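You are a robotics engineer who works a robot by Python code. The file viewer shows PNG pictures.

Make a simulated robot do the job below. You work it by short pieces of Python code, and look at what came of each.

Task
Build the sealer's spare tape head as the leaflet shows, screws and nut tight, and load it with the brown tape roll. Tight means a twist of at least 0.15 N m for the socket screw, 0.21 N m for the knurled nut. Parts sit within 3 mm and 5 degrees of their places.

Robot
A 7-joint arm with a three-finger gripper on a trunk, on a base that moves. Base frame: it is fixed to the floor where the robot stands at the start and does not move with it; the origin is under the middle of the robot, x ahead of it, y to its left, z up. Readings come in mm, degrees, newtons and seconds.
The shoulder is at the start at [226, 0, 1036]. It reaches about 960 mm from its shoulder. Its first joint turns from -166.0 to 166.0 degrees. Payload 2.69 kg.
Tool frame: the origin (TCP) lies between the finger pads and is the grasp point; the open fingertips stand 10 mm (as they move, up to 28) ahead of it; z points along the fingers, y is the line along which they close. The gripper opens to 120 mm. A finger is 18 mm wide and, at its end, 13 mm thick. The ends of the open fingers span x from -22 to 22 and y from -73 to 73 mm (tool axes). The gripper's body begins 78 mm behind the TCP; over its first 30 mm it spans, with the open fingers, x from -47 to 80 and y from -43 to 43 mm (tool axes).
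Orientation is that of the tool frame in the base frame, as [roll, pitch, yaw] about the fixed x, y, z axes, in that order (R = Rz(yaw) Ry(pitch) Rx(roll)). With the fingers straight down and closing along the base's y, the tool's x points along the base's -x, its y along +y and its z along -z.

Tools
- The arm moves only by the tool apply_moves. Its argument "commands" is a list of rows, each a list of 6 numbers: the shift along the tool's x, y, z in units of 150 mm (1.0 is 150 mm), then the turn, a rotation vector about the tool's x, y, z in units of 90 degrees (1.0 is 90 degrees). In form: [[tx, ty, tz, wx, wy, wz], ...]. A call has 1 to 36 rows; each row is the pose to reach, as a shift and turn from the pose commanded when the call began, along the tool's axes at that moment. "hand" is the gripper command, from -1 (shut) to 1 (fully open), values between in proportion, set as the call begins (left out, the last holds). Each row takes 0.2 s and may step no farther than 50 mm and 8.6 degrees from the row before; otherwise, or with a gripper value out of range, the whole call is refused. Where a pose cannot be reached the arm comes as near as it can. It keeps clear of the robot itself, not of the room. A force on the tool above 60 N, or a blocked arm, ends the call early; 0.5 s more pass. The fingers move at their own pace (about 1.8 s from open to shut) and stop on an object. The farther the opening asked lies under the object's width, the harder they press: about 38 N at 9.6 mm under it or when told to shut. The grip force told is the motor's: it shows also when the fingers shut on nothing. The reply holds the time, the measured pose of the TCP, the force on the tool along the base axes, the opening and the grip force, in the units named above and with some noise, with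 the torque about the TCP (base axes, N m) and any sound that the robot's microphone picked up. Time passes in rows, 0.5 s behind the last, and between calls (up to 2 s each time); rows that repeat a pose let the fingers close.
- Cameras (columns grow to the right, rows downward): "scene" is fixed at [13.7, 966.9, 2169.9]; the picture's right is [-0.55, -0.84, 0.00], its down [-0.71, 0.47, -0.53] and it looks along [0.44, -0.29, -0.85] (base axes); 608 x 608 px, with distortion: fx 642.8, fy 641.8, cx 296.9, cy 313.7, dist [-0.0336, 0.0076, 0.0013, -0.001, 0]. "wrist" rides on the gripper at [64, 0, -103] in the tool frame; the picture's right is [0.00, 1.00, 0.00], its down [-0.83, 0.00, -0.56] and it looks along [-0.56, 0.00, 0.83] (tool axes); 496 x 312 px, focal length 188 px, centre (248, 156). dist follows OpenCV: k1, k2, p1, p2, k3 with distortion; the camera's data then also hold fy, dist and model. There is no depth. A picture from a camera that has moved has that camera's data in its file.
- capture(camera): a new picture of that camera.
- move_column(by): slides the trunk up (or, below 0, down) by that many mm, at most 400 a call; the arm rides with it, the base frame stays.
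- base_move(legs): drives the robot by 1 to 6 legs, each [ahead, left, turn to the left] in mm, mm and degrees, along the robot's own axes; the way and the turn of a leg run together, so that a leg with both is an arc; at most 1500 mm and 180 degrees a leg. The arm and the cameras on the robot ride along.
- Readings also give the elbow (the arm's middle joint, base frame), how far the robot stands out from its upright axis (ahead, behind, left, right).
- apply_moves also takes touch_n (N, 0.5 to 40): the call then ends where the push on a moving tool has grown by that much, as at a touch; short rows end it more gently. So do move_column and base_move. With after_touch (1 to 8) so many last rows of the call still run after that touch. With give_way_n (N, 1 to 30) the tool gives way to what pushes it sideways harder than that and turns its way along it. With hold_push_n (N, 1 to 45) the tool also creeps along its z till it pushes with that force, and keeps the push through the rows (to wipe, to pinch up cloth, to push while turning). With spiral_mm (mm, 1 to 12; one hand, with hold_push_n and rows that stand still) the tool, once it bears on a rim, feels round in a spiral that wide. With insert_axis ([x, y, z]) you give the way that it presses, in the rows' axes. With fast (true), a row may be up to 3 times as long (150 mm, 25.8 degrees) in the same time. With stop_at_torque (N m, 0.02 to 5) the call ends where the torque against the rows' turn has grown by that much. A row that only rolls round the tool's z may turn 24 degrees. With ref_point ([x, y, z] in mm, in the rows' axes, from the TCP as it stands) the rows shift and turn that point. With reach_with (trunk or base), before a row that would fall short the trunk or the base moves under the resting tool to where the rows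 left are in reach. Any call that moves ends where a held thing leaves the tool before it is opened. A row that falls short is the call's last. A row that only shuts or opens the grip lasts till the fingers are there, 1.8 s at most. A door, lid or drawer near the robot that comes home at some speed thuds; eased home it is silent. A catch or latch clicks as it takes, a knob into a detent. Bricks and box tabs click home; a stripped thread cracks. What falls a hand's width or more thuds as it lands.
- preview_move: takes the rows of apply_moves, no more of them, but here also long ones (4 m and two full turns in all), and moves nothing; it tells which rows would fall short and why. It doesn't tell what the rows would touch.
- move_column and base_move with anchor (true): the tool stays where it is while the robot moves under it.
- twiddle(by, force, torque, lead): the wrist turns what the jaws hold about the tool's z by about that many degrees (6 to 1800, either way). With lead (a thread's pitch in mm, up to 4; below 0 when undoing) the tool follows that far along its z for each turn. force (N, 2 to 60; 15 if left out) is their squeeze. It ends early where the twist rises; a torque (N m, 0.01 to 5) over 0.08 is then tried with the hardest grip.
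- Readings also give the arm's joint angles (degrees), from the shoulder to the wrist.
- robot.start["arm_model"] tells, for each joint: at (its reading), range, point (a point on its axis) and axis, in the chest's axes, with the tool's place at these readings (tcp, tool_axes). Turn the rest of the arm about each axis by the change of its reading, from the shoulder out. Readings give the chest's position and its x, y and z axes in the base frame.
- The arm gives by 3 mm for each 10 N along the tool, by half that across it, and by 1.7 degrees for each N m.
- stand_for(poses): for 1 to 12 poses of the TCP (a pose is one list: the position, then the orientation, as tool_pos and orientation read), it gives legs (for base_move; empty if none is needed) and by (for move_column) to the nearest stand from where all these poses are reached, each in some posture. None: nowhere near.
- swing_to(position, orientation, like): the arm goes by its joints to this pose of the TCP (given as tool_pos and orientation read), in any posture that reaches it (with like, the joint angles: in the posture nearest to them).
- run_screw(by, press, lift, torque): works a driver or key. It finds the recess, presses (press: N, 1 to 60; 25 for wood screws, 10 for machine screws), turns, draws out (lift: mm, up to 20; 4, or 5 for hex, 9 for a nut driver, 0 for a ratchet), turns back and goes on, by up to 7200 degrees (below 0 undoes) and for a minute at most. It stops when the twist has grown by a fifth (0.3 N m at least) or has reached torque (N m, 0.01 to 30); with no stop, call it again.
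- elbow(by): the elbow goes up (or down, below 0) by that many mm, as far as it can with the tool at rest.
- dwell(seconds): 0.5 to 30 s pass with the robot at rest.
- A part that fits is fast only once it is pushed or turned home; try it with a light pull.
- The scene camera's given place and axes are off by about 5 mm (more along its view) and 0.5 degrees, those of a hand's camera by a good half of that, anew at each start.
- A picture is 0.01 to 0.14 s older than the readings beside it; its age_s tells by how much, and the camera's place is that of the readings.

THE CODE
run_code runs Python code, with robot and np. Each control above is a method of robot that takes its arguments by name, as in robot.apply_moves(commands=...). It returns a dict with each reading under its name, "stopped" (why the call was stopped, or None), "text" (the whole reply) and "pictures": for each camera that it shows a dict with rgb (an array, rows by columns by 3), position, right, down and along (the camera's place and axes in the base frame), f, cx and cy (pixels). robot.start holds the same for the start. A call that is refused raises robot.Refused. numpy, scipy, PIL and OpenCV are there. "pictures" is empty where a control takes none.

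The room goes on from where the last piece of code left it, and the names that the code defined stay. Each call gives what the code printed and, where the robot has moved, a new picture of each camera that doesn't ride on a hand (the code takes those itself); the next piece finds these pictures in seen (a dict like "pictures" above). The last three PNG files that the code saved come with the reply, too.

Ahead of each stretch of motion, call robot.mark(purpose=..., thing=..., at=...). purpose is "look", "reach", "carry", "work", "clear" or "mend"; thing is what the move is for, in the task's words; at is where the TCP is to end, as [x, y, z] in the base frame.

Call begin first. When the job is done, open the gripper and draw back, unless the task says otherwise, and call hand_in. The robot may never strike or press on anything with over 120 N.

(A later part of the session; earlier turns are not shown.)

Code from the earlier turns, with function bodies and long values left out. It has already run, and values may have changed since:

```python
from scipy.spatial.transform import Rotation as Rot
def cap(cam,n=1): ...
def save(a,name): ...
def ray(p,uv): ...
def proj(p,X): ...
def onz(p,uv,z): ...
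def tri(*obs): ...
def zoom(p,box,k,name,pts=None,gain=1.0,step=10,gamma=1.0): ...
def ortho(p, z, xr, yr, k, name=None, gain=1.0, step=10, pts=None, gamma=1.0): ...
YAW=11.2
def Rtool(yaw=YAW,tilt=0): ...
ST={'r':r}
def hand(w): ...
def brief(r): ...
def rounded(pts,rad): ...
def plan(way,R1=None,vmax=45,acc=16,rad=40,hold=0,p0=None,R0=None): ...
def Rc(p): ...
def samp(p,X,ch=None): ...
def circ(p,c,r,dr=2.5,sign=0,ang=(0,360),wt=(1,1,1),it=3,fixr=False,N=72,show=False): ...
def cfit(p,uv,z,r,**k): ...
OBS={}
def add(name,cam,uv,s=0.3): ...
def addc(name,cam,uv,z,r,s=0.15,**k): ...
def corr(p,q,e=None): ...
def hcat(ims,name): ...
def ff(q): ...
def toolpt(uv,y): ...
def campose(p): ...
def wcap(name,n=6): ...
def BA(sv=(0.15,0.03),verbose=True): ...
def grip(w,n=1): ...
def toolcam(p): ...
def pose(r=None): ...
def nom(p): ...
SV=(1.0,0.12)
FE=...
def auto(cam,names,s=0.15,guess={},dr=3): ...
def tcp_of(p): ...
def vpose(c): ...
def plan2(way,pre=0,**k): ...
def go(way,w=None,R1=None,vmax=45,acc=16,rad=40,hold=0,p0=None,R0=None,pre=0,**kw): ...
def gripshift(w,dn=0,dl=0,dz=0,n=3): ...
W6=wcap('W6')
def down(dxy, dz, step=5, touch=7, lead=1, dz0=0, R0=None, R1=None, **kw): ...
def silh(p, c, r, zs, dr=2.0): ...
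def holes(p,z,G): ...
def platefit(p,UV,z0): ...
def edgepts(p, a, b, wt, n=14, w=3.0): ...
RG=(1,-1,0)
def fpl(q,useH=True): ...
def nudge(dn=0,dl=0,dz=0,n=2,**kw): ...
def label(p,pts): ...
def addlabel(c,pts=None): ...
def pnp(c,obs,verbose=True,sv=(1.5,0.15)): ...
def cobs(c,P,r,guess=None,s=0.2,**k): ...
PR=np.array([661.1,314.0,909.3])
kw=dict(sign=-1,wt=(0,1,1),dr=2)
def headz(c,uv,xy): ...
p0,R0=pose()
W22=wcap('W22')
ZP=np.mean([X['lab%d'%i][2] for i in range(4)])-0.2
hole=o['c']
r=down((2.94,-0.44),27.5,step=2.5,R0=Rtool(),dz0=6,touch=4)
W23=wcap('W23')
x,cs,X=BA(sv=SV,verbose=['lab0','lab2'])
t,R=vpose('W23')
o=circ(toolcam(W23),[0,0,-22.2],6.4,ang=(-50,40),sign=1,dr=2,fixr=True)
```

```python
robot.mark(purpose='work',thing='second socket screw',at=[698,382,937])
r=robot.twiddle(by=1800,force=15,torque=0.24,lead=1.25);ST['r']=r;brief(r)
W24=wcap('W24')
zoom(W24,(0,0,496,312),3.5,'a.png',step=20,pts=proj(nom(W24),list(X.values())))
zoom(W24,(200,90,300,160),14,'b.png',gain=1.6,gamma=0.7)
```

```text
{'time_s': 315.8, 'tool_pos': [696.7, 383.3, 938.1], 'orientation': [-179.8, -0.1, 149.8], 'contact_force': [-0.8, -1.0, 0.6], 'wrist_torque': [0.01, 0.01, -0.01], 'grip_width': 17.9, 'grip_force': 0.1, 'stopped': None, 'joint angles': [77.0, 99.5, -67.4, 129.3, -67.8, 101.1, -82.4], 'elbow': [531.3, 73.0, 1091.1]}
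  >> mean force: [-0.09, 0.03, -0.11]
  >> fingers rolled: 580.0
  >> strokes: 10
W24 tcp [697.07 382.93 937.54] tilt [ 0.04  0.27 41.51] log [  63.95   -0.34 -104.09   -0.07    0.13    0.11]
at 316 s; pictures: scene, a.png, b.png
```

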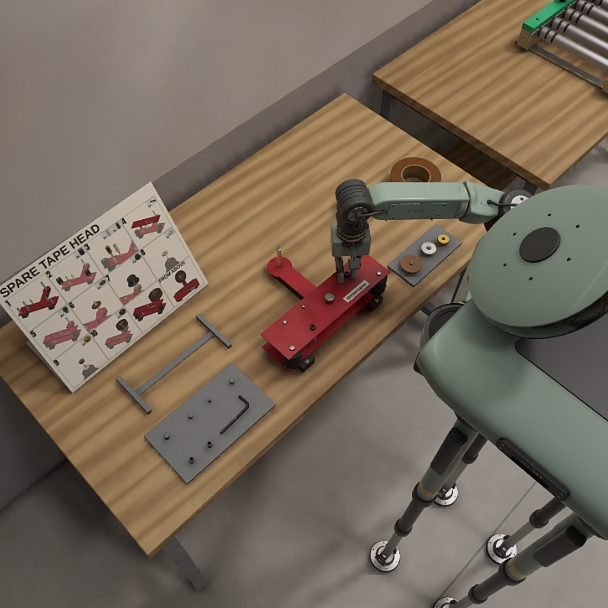

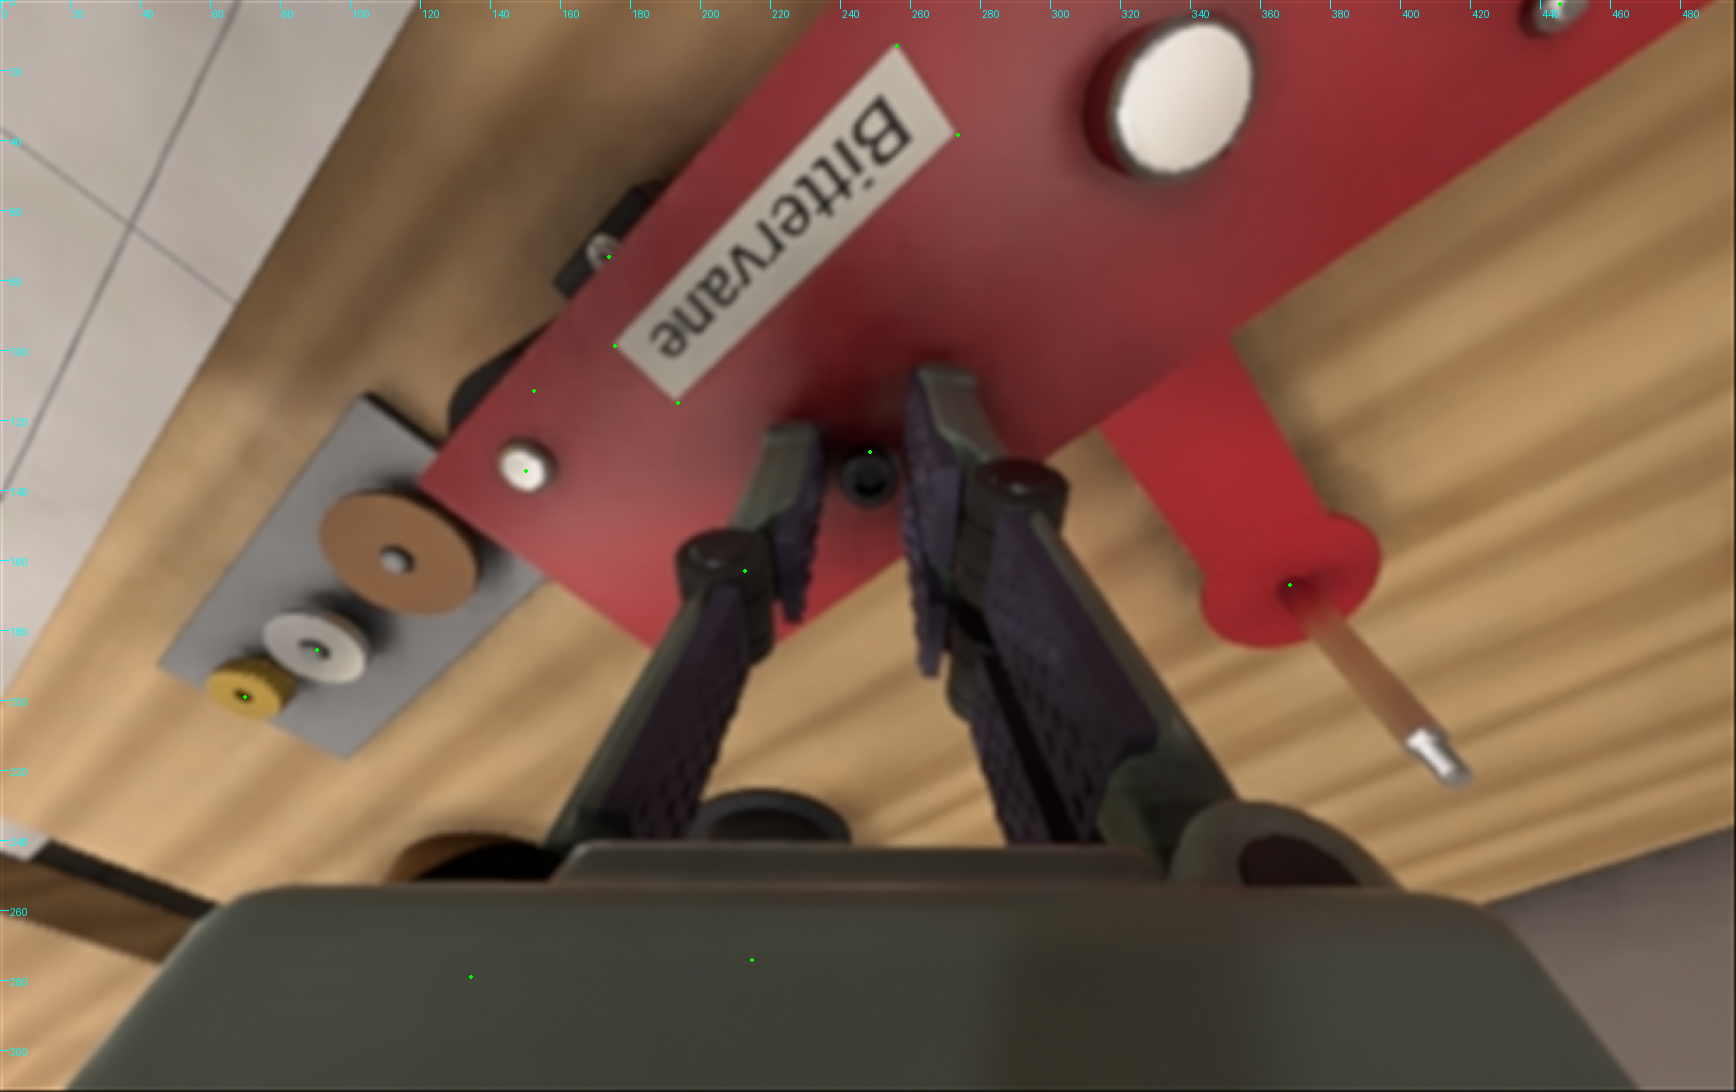

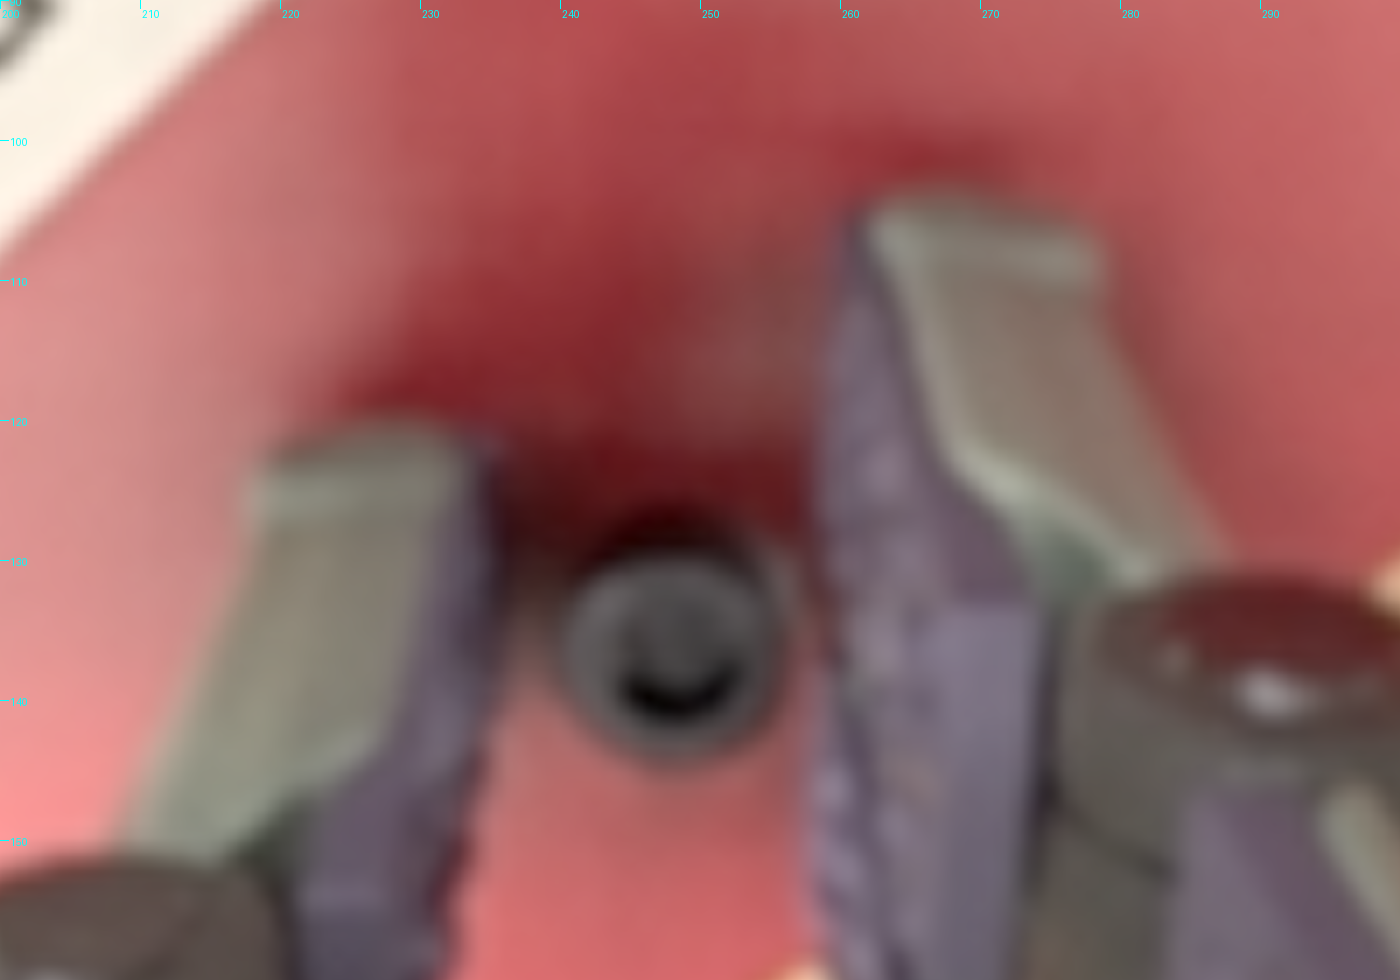

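```python
print(robot.preview_move(commands=[[0,0,0,0,0,20*i/90] for i in range(1,10)])['text'])
print(robot.preview_move(commands=[[0,0,0,0,0,-20*i/90] for i in range(1,7)])['text'])
print(r['text'])
```

```text
every row is in reach
would fall short: row 5, 6 (row 5: joint 6, 7 at its end (1 is at the shoulder); short by 0.0 mm and 5.0 degrees; another posture of the arm reaches the last pose; with reach_with the robot looks for a place from which the rows are in reach)
time_s: 315.8
tool_pos: [696.7, 383.3, 938.1]
orientation: [-179.8, -0.1, 149.8]
contact_force: [-0.8, -1.0, 0.6]
mean force: [-0.09, 0.03, -0.11]
wrist_torque: [0.01, 0.01, -0.01]
grip_width: 17.9
grip_force: 0.1
joint angles: [77.0, 99.5, -67.4, 129.3, -67.8, 101.1, -82.4]
elbow: [531.3, 73.0, 1091.1]
trunk travel left (down, up): [-598.0, 16.0]
robot x, y, heading: [136.0, 335.6, 11.0]
stands out: [610.0, 306.0, 306.0, 405.0]
chest position: [261.6, 361.2, 1020.1]
chest axes: [[0.9815, 0.1913, 0.0], [-0.1913, 0.9815, 0.0], [0.0, 0.0, 1.0]]
fingers rolled: 580.0
strokes: 10
at 316 s; pictures: scene
```

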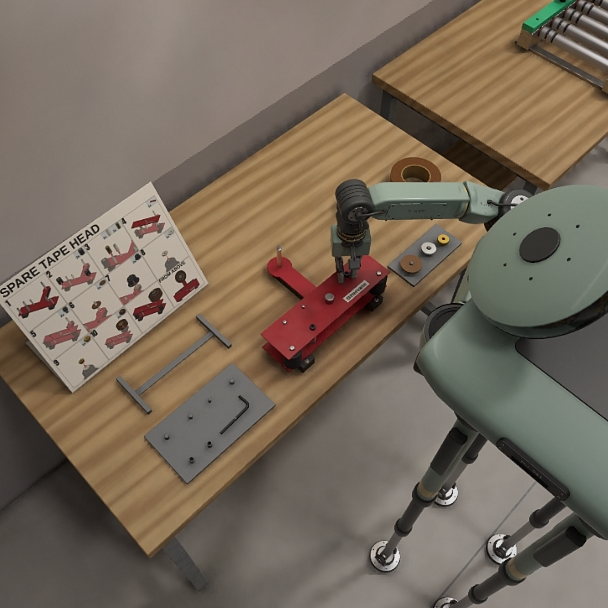

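```python
r=robot.twiddle(by=1400,force=15,torque=0.24,lead=0.2);ST['r']=r;brief(r)
W25=wcap('W25')
zoom(W25,(0,0,496,312),3.5,'a.png',step=20,pts=proj(nom(W25),list(X.values())))
zoom(W25,(200,90,300,160),14,'b.png',gain=1.6,gamma=0.7)
```

```text
{'time_s': 376.4, 'tool_pos': [697.9, 383.3, 938.5], 'orientation': [-179.3, -0.3, 89.7], 'contact_force': [-0.2, -0.9, -0.5], 'wrist_torque': [0.02, 0.01, 0.0], 'grip_width': 17.9, 'grip_force': 0.0, 'stopped': None, 'joint angles': [78.0, 101.8, -68.5, 129.1, -66.4, 98.6, -23.5], 'elbow': [526.9, 70.4, 1105.7]}
  >> mean force: [-0.17, 0.27, 0.13]
  >> fingers rolled: 720.0
  >> strokes: 8
W25 tcp [696.67 381.88 936.45] tilt [  0.19   0.8  101.52] log [  63.24   -1.48 -102.46   -0.06    0.01    0.02]
at 376 s; pictures: scene, a.png, b.png
```

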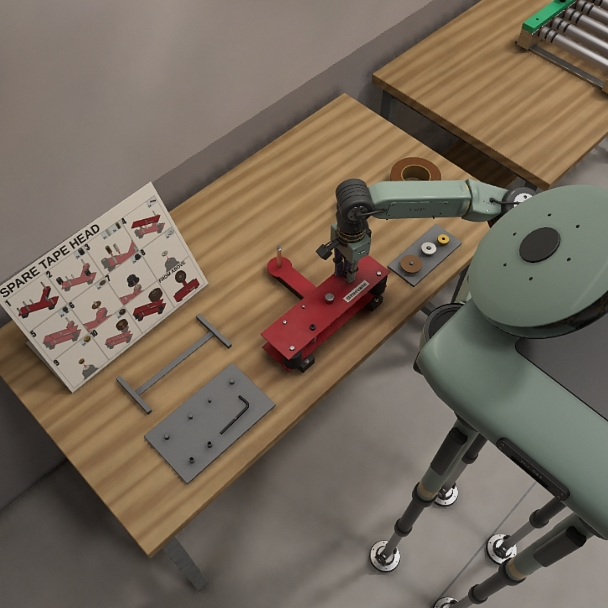

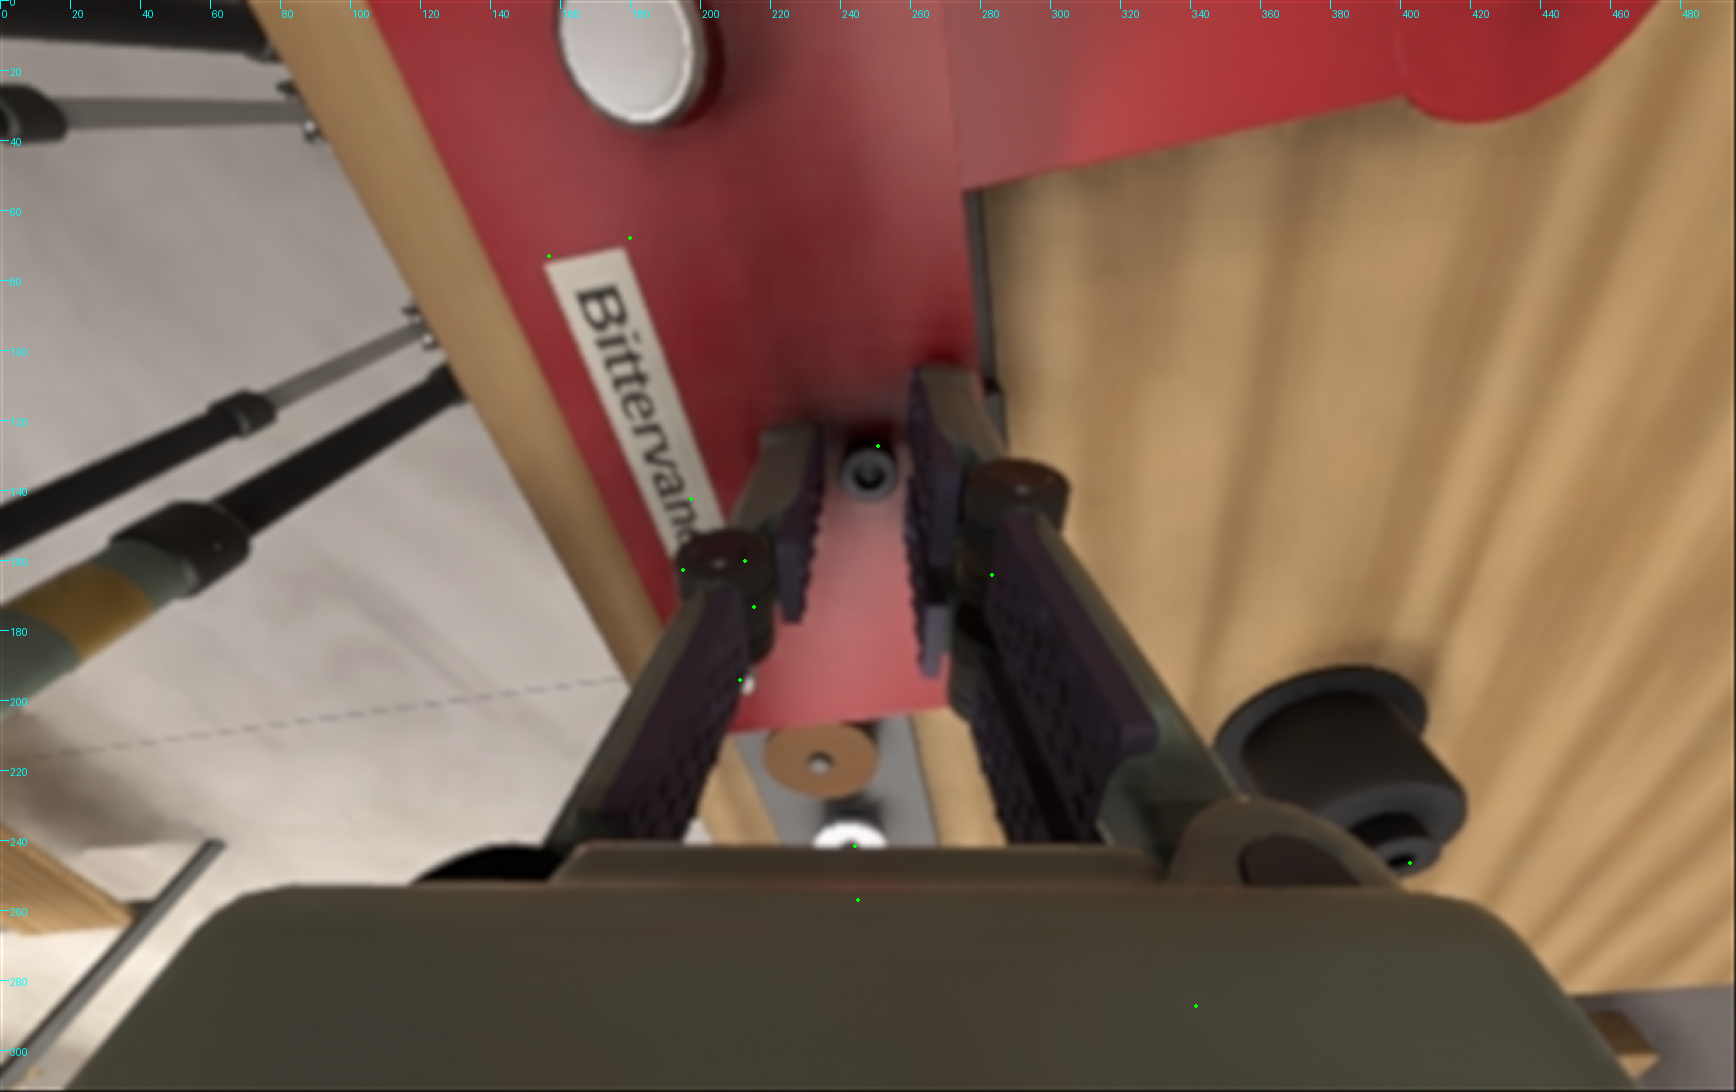

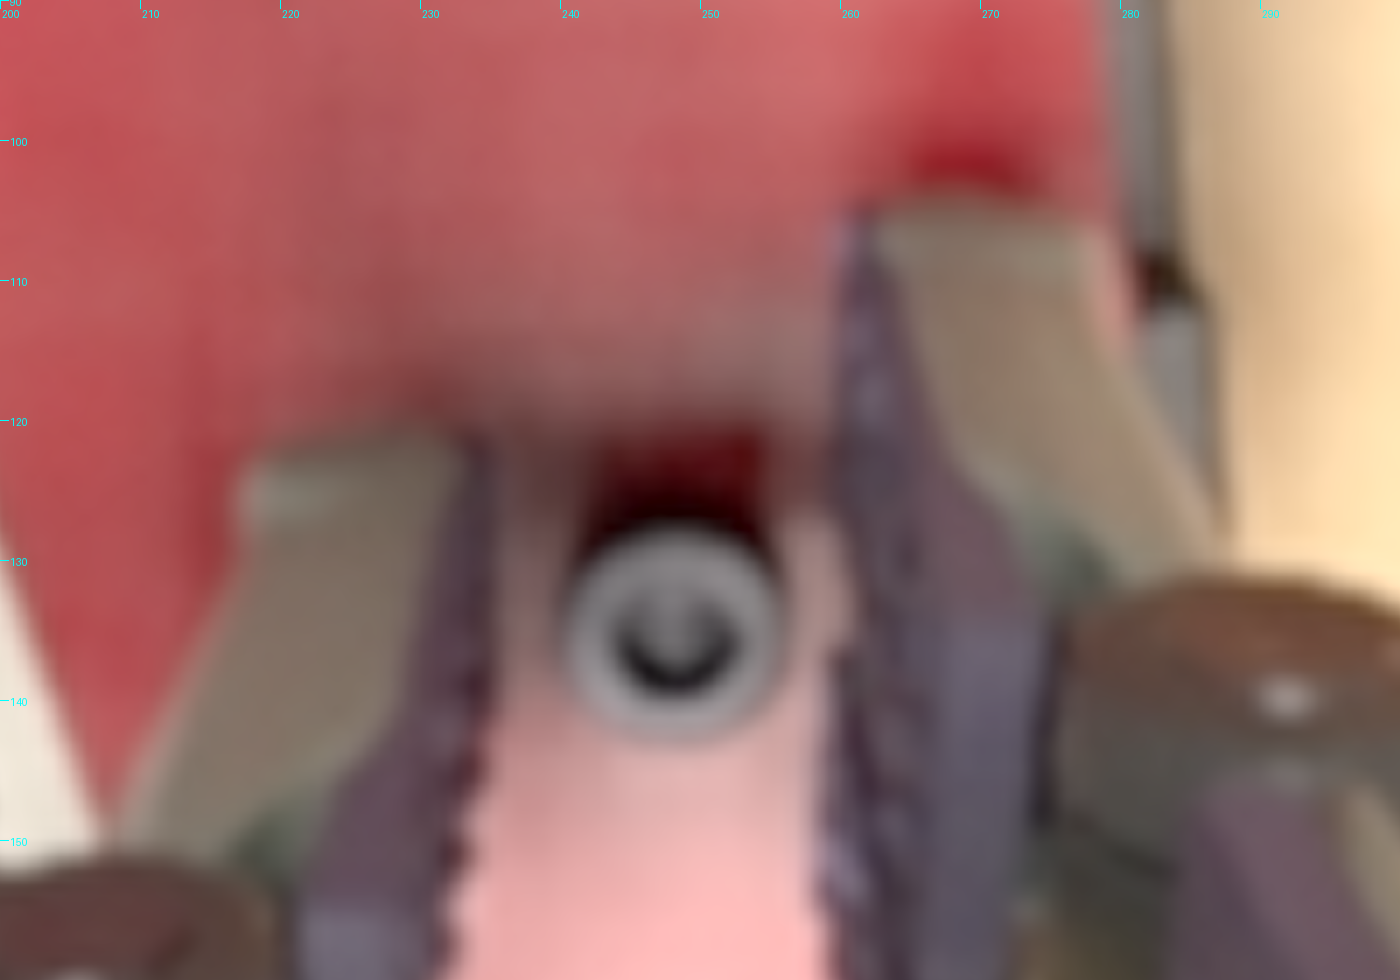

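```python
r=robot.twiddle(by=800,force=15,torque=0.24,lead=0.2);ST['r']=r;brief(r)
W26=wcap('W26')
zoom(W26,(0,0,496,312),3.5,'a.png',step=20,pts=proj(nom(W26),list(X.values())))
zoom(W26,(200,90,300,160),14,'b.png',gain=1.6,gamma=0.7)
```

```text
{'time_s': 420.9, 'tool_pos': [697.1, 382.1, 940.3], 'orientation': [-179.3, -0.7, 107.1], 'contact_force': [0.5, 0.0, -0.6], 'wrist_torque': [0.01, 0.0, -0.03], 'grip_width': 17.5, 'grip_force': 0.0, 'stopped': 'the twist at the wrist rose to the torque asked for', 'joint angles': [76.3, 97.3, -66.4, 128.8, -67.9, 103.1, -39.3], 'elbow': [538.7, 73.1, 1080.9]}
  >> mean force: [-0.11, -0.02, 0.14]
  >> fingers rolled: 414.0
  >> strokes: 6
  >> stopped: the twist at the wrist rose to the torque asked for
W26 tcp [695.47 382.31 939.48] tilt [-0.03  1.2  84.06] log [  65.13   -1.71 -103.8     0.01    0.13   -0.04]
at 421 s; pictures: scene, a.png, b.png
```

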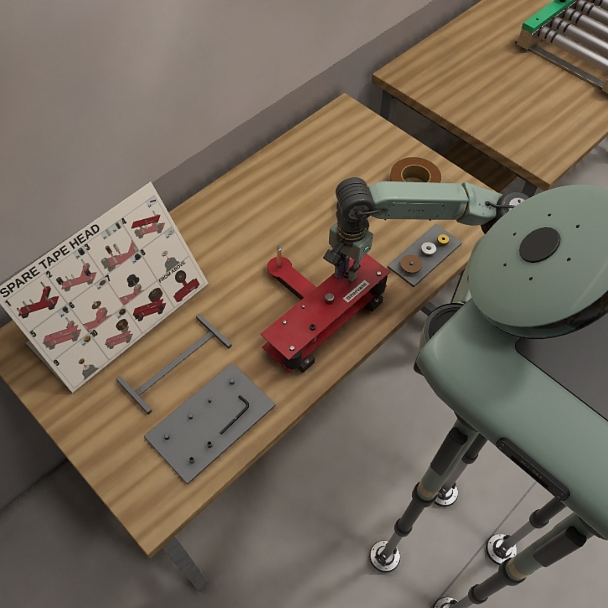

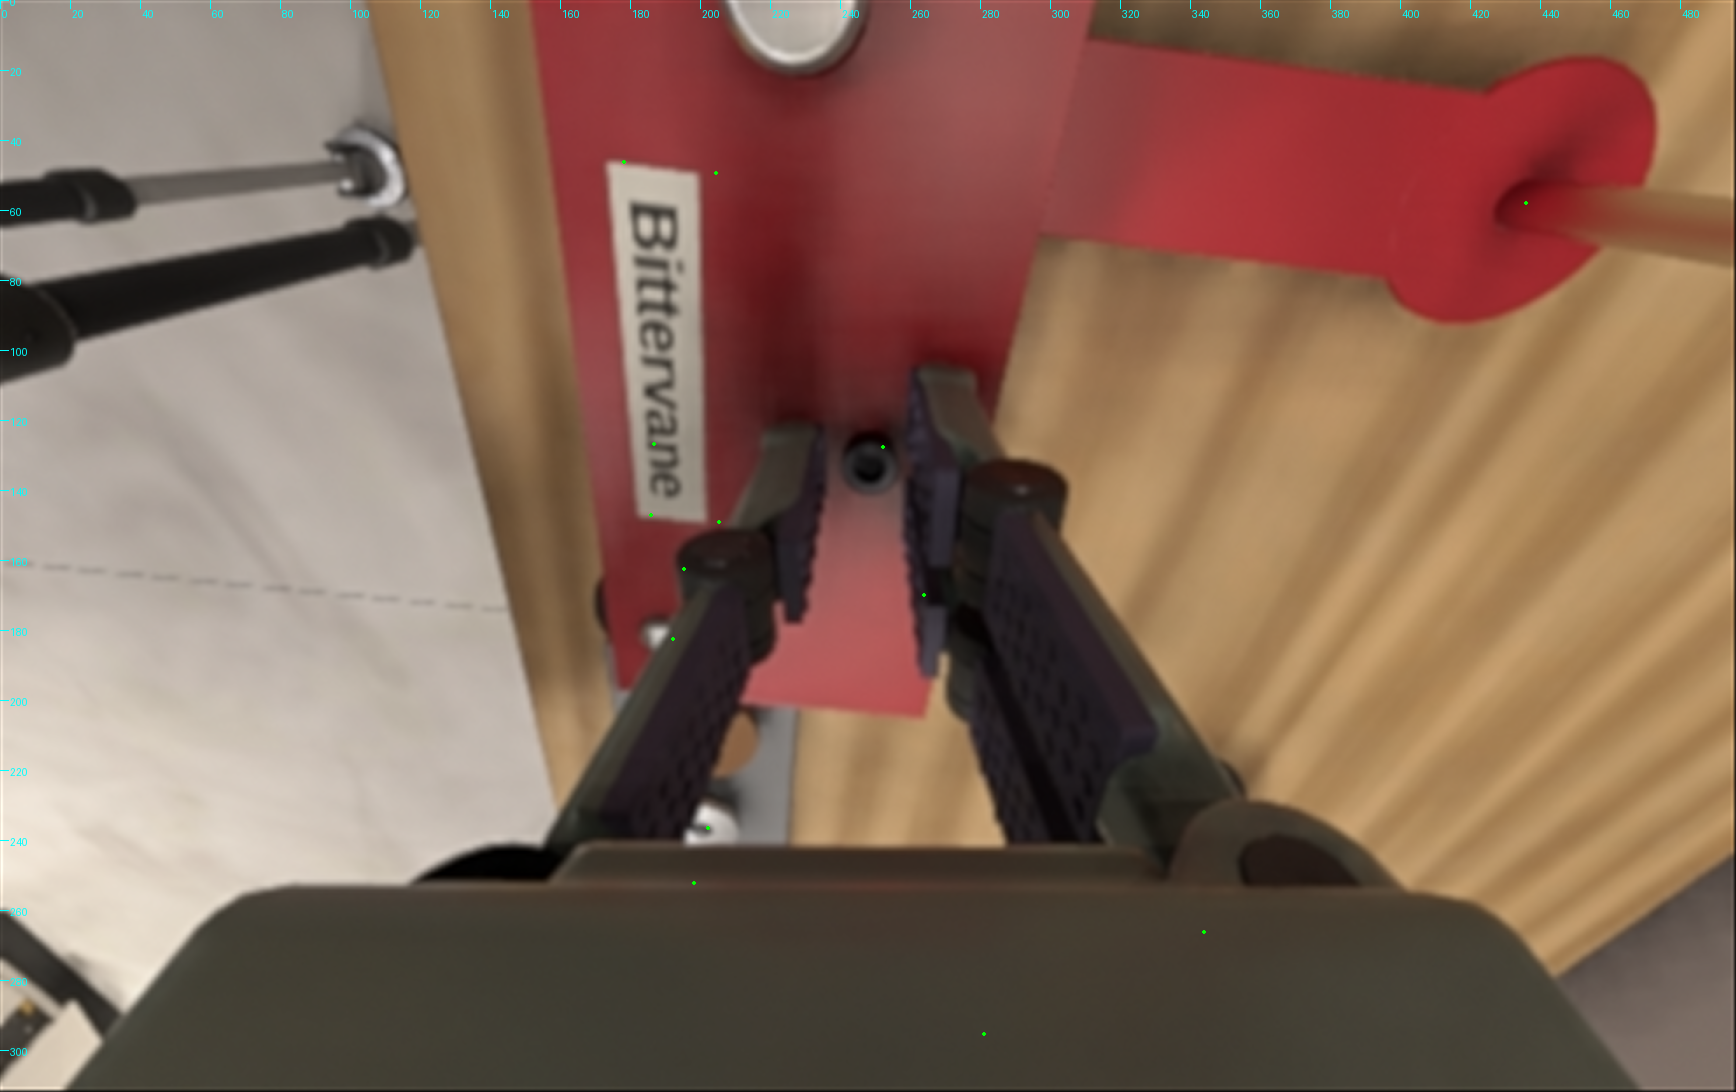

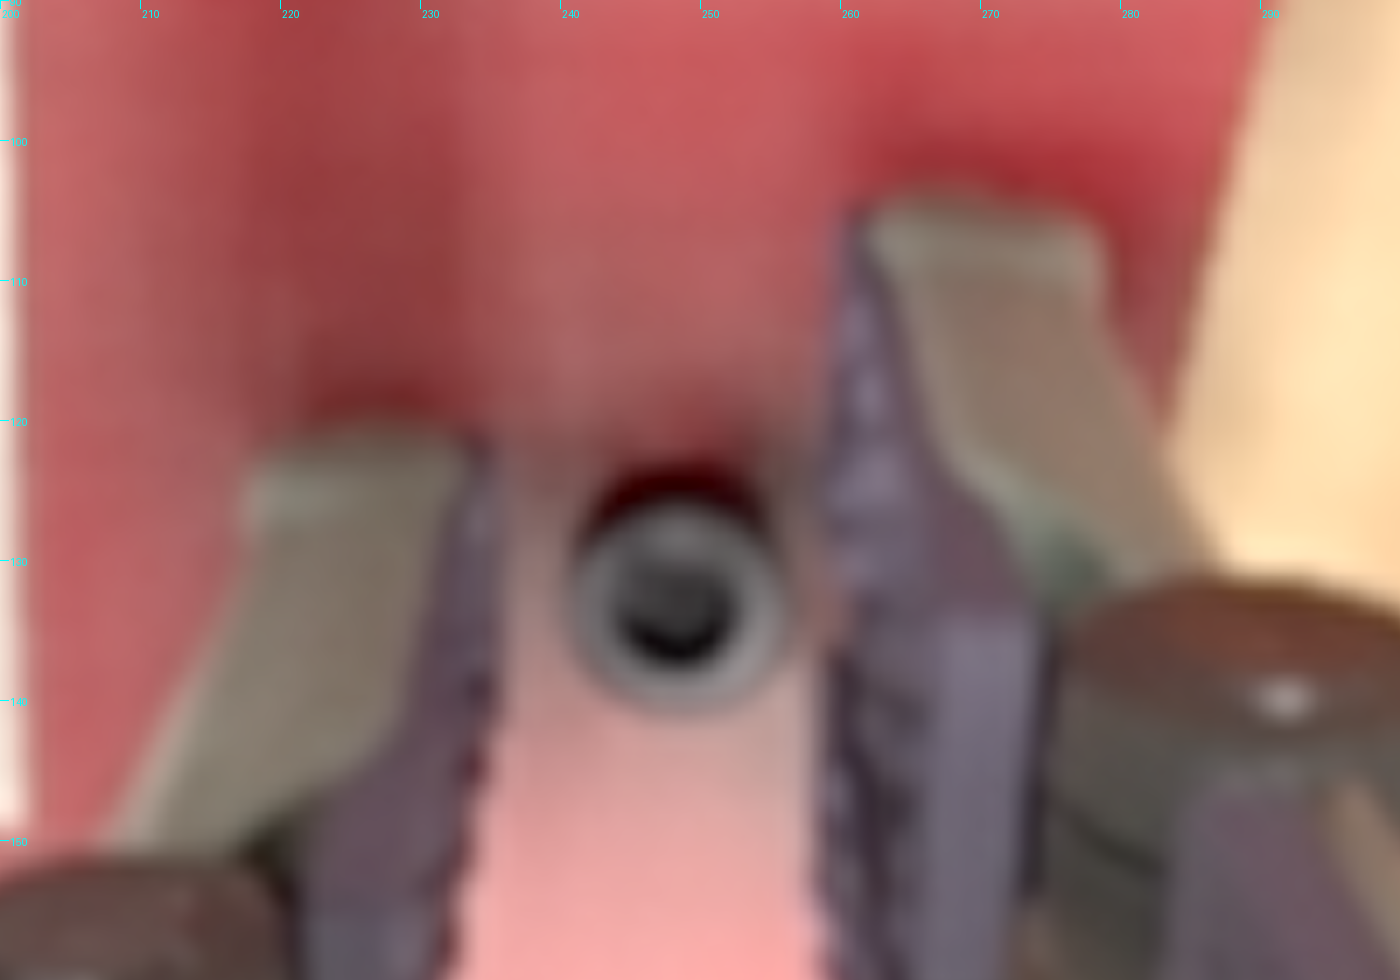

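```python
addlabel('W24');auto('W24',['nut'],s=0.3);FE['disc']['ang']=(-110,130);auto('W24',['disc'],s=0.3,dr=4)
OBS['pinR']['W24']=(cobs('W24',PR,4.4,(149.8,134),**kw)[1],0.3)
X['bw']=tri((cs['W6'],(145.5,83)),(cs['W22'],(72,39)),(nom(W24),(113.5,159)))[0];print(X['bw'])
FE['bw']=dict(r=27.5,sign=-1,wt=(1,0,-1))
for c in('S0','W1','W6','W22','W24'):auto(c,['bw'],s=0.25,dr=4)
addlabel('W26',[(183,147.5),(173.4,46),(199.5,49.5),(202,149.3)]);auto('W26',['disc'],s=0.3,dr=4)
x,cs,X=BA(sv=SV,verbose=['bw','ww','nut','disc','hub','tape'])
hcat([zoom(W24,(40,105,160,225),8,None,gain=1.2,gamma=0.8),zoom(W24,(340,140,440,235),8,None,gain=1.2,gamma=0.8)],'a.png')
zoom(W6,(10,40,190,120),9,'b.png',gain=1.2,gamma=0.8)
zoom(W22,(0,0,140,90),10,'c.png',gain=1.2,gamma=0.8)
```

```text
nut W24 [ 69.44 198.64] [-1.01 -0.04  0.  ] r 3.16 rms 0.09 n 72
disc W24 [368.33 167.16] [-0.31 -0.33  0.  ] r 31.48 rms 0.13 n 72
    [149.35 134.37] r 4.74 rms 0.12
[674.43 189.72 840.34]
bw S0 [410.84 263.17] [0.51 0.54 0.  ] r 28.04 rms 0.14 n 72
bw W1 [103.75  46.32] [1.02 1.02 0.  ] r 27.95 rms 0.29 n 72
bw W6 [145.88  83.61] [0.67 0.48 0.  ] r 27.98 rms 0.14 n 72
bw W22 [73.65 39.79] [0.89 1.04 0.  ] r 28.05 rms 0.25 n 72
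bw W24 [114.07 159.26] [0.14 0.73 0.  ] r 27.99 rms 0.34 n 72
disc W26 [432.28  57.83] [-3.27 -0.92  0.  ] r 31.64 rms 0.01 n 71
cost 58.069168037977306 scene [-3.13 -2.88  7.7  -0.01 -0.13  0.05] wrist [ 0.13 -1.   -1.87 -0.08 -0.11 -0.29]
bw [674.79 189.95 839.19] {'S0': [-0.1, 0.0], 'W1': [-0.2, -0.1], 'W6': [0.1, 0.1], 'W22': [-0.0, 0.0], 'W24': [0.1, -0.1]}
ww [688.57 120.6  840.19] {'S0': [0.1, -0.0], 'W0': [-0.1, 0.1], 'W1': [-0.1, -0.2], 'W6': [0.1, 0.1]}
nut [690.07  69.8  841.68] {'S0': [0.1, 0.0], 'W0': [0.0, 0.0], 'W1': [0.1, 0.1], 'W6': [-0.0, -0.1], 'W24': [-0.1, 0.1]}
disc [847.47 478.52 845.31] {'S0': [0.1, 0.0], 'W1': [0.0, 0.1], 'W12': [0.0, -0.0], 'W2': [-0.0, -0.2], 'W24': [-0.1, -0.1], 'W26': [0.0, 0.0]}
hub [922.36 185.97 883.46] {'S0': [0.1, 0.1], 'W0': [-0.1, -0.1], 'W6': [-0.3, -0.3], 'W8': [-0.1, -0.0], 'W12': [0.2, 0.3], 'W16': [0.0, 0.1], 'W22': [0.1, 0.0], 'W23': [-0.1, -0.1]}
tape [890.61   4.76 865.98] {'S0': [0.0, 0.0], 'W0': [-0.0, -0.0], 'W6': [-0.0, 0.1]}
at 421 s; pictures: a.png, b.png, c.png
```

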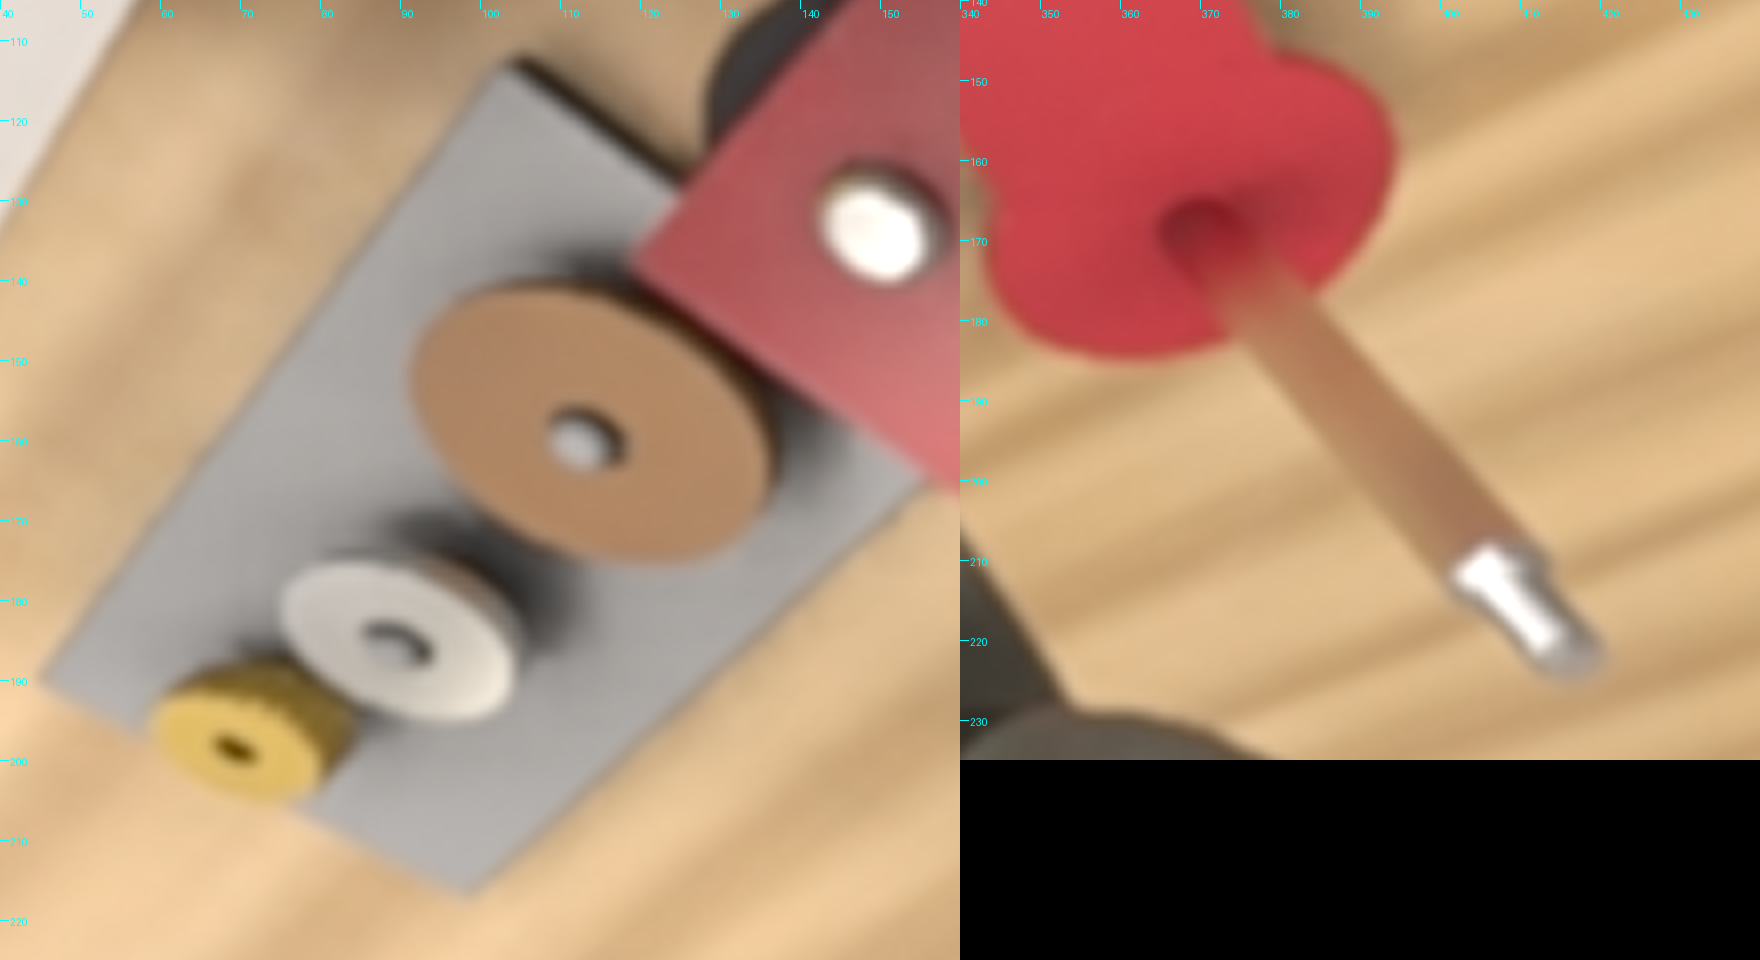

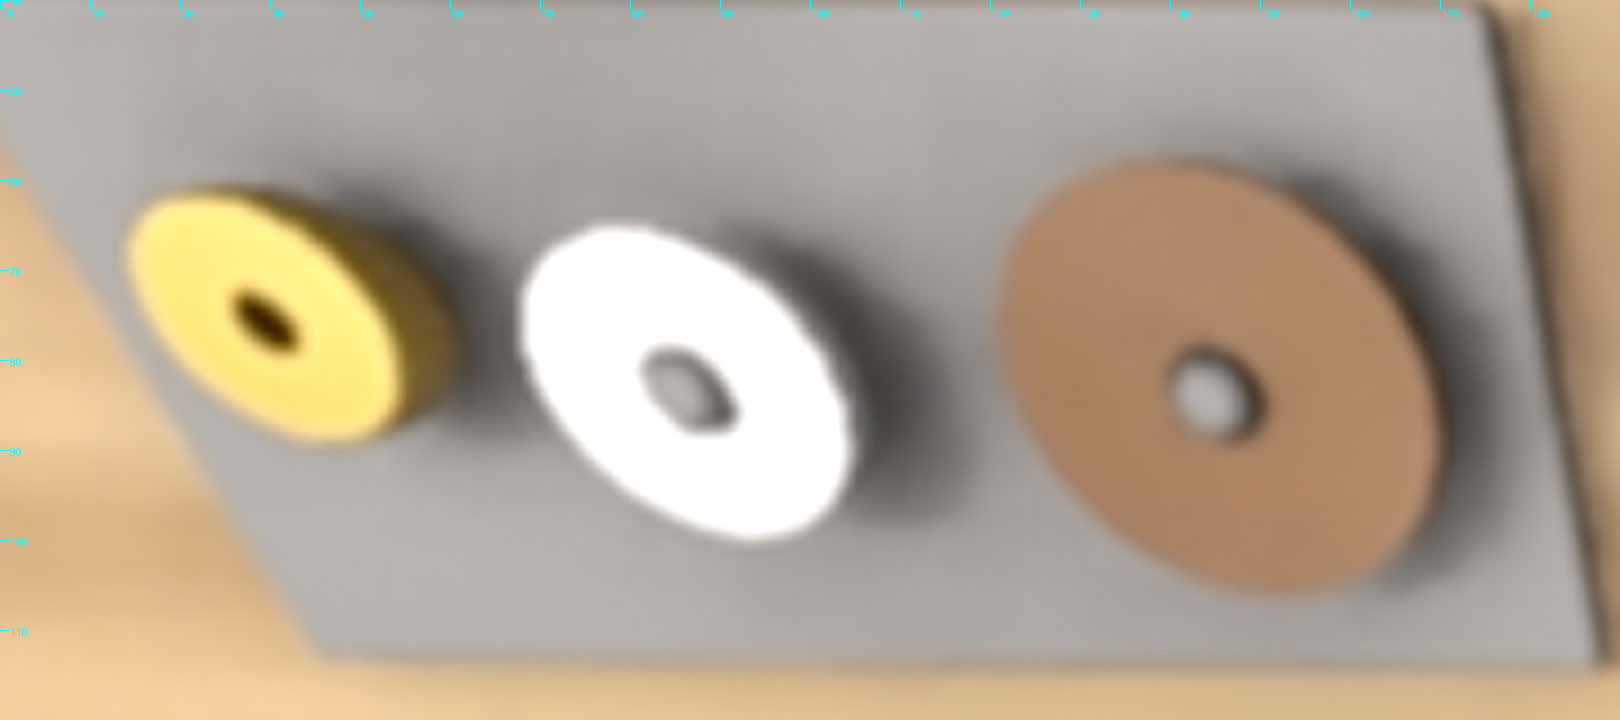

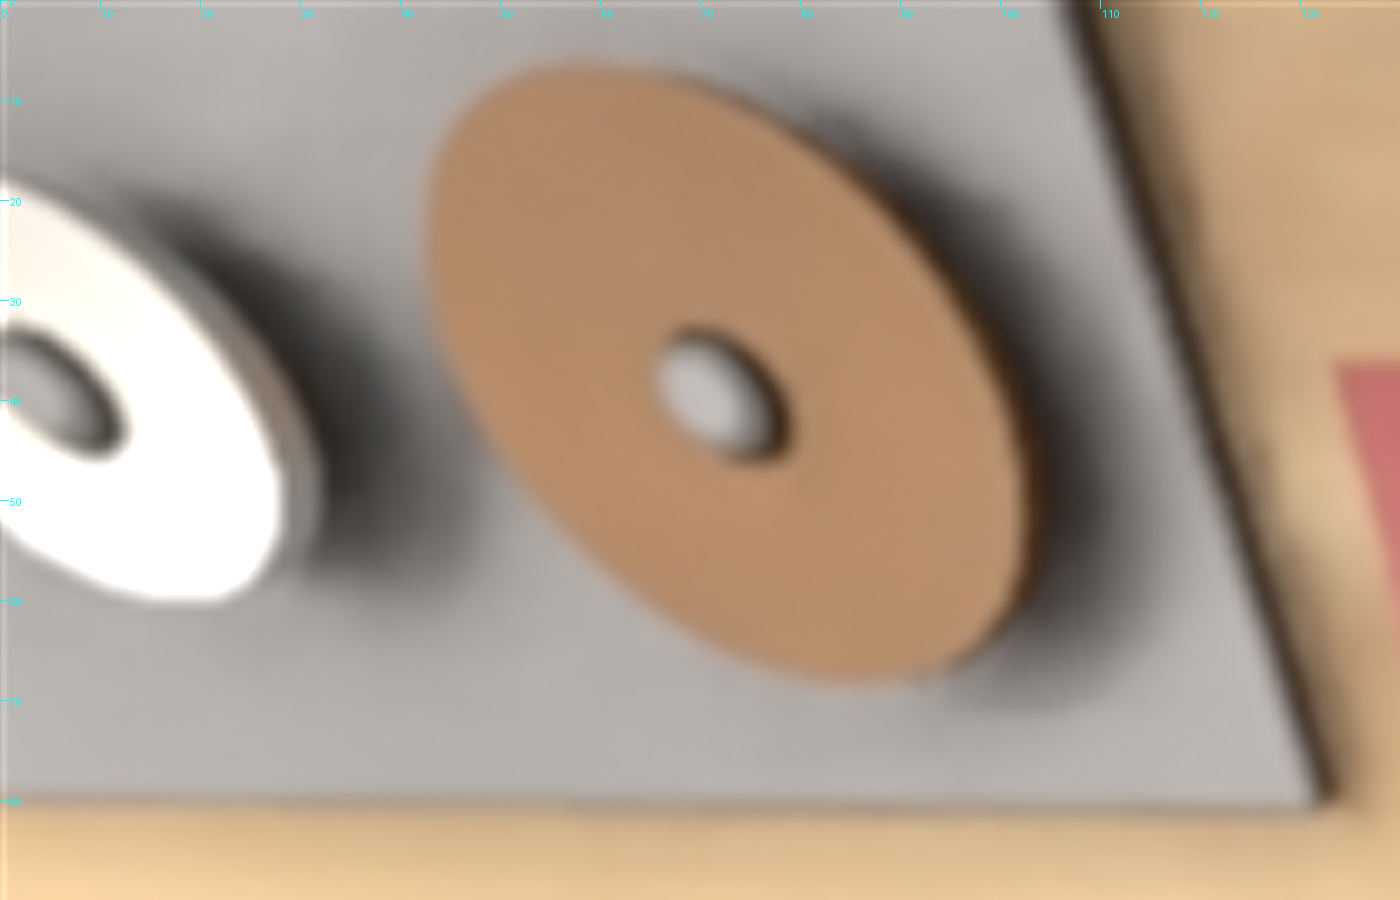

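```python
R90=Rtool(YAW-90)
robot.mark(purpose='reach',thing='brown washer',at=[675,190,863])
p0,R0=pose()
a=np.array([675.2,190,0])
way=[[p0[0],p0[1],975],a+[0,0,970],a+[0,0,890]]
rows=plan(way,R1=R90,rad=40);print(len(rows),robot.preview_move(commands=rows)['text'])
r=go(way,R1=R90,w=70,rad=40,hold=1)
W27=wcap('W27')
zoom(W27,(0,0,496,312),3.5,'a.png',step=20,pts=proj(nom(W27),list(X.values())))
```

```text
9 every row is in reach
{'time_s': 423.1, 'tool_pos': [677.0, 190.5, 888.4], 'orientation': [180.0, 0.3, 101.3], 'contact_force': [0.3, -0.6, 0.0], 'wrist_torque': [-0.03, 0.03, 0.0], 'grip_width': 69.8, 'grip_force': 0.0, 'stopped': None, 'joint angles': [106.4, 97.8, -76.3, 127.2, -75.7, 96.2, -67.8], 'elbow': [360.5, 25.3, 1077.0]}
  >> joints allow a turn about the tool's z of: [110.0, -100.0]
W27 tcp [677.65 190.29 887.42] tilt [ 0.25 -0.18 89.85] log [  64.33    0.42 -103.54    0.05    0.02   -0.05]
at 423 s; pictures: scene, a.png
```

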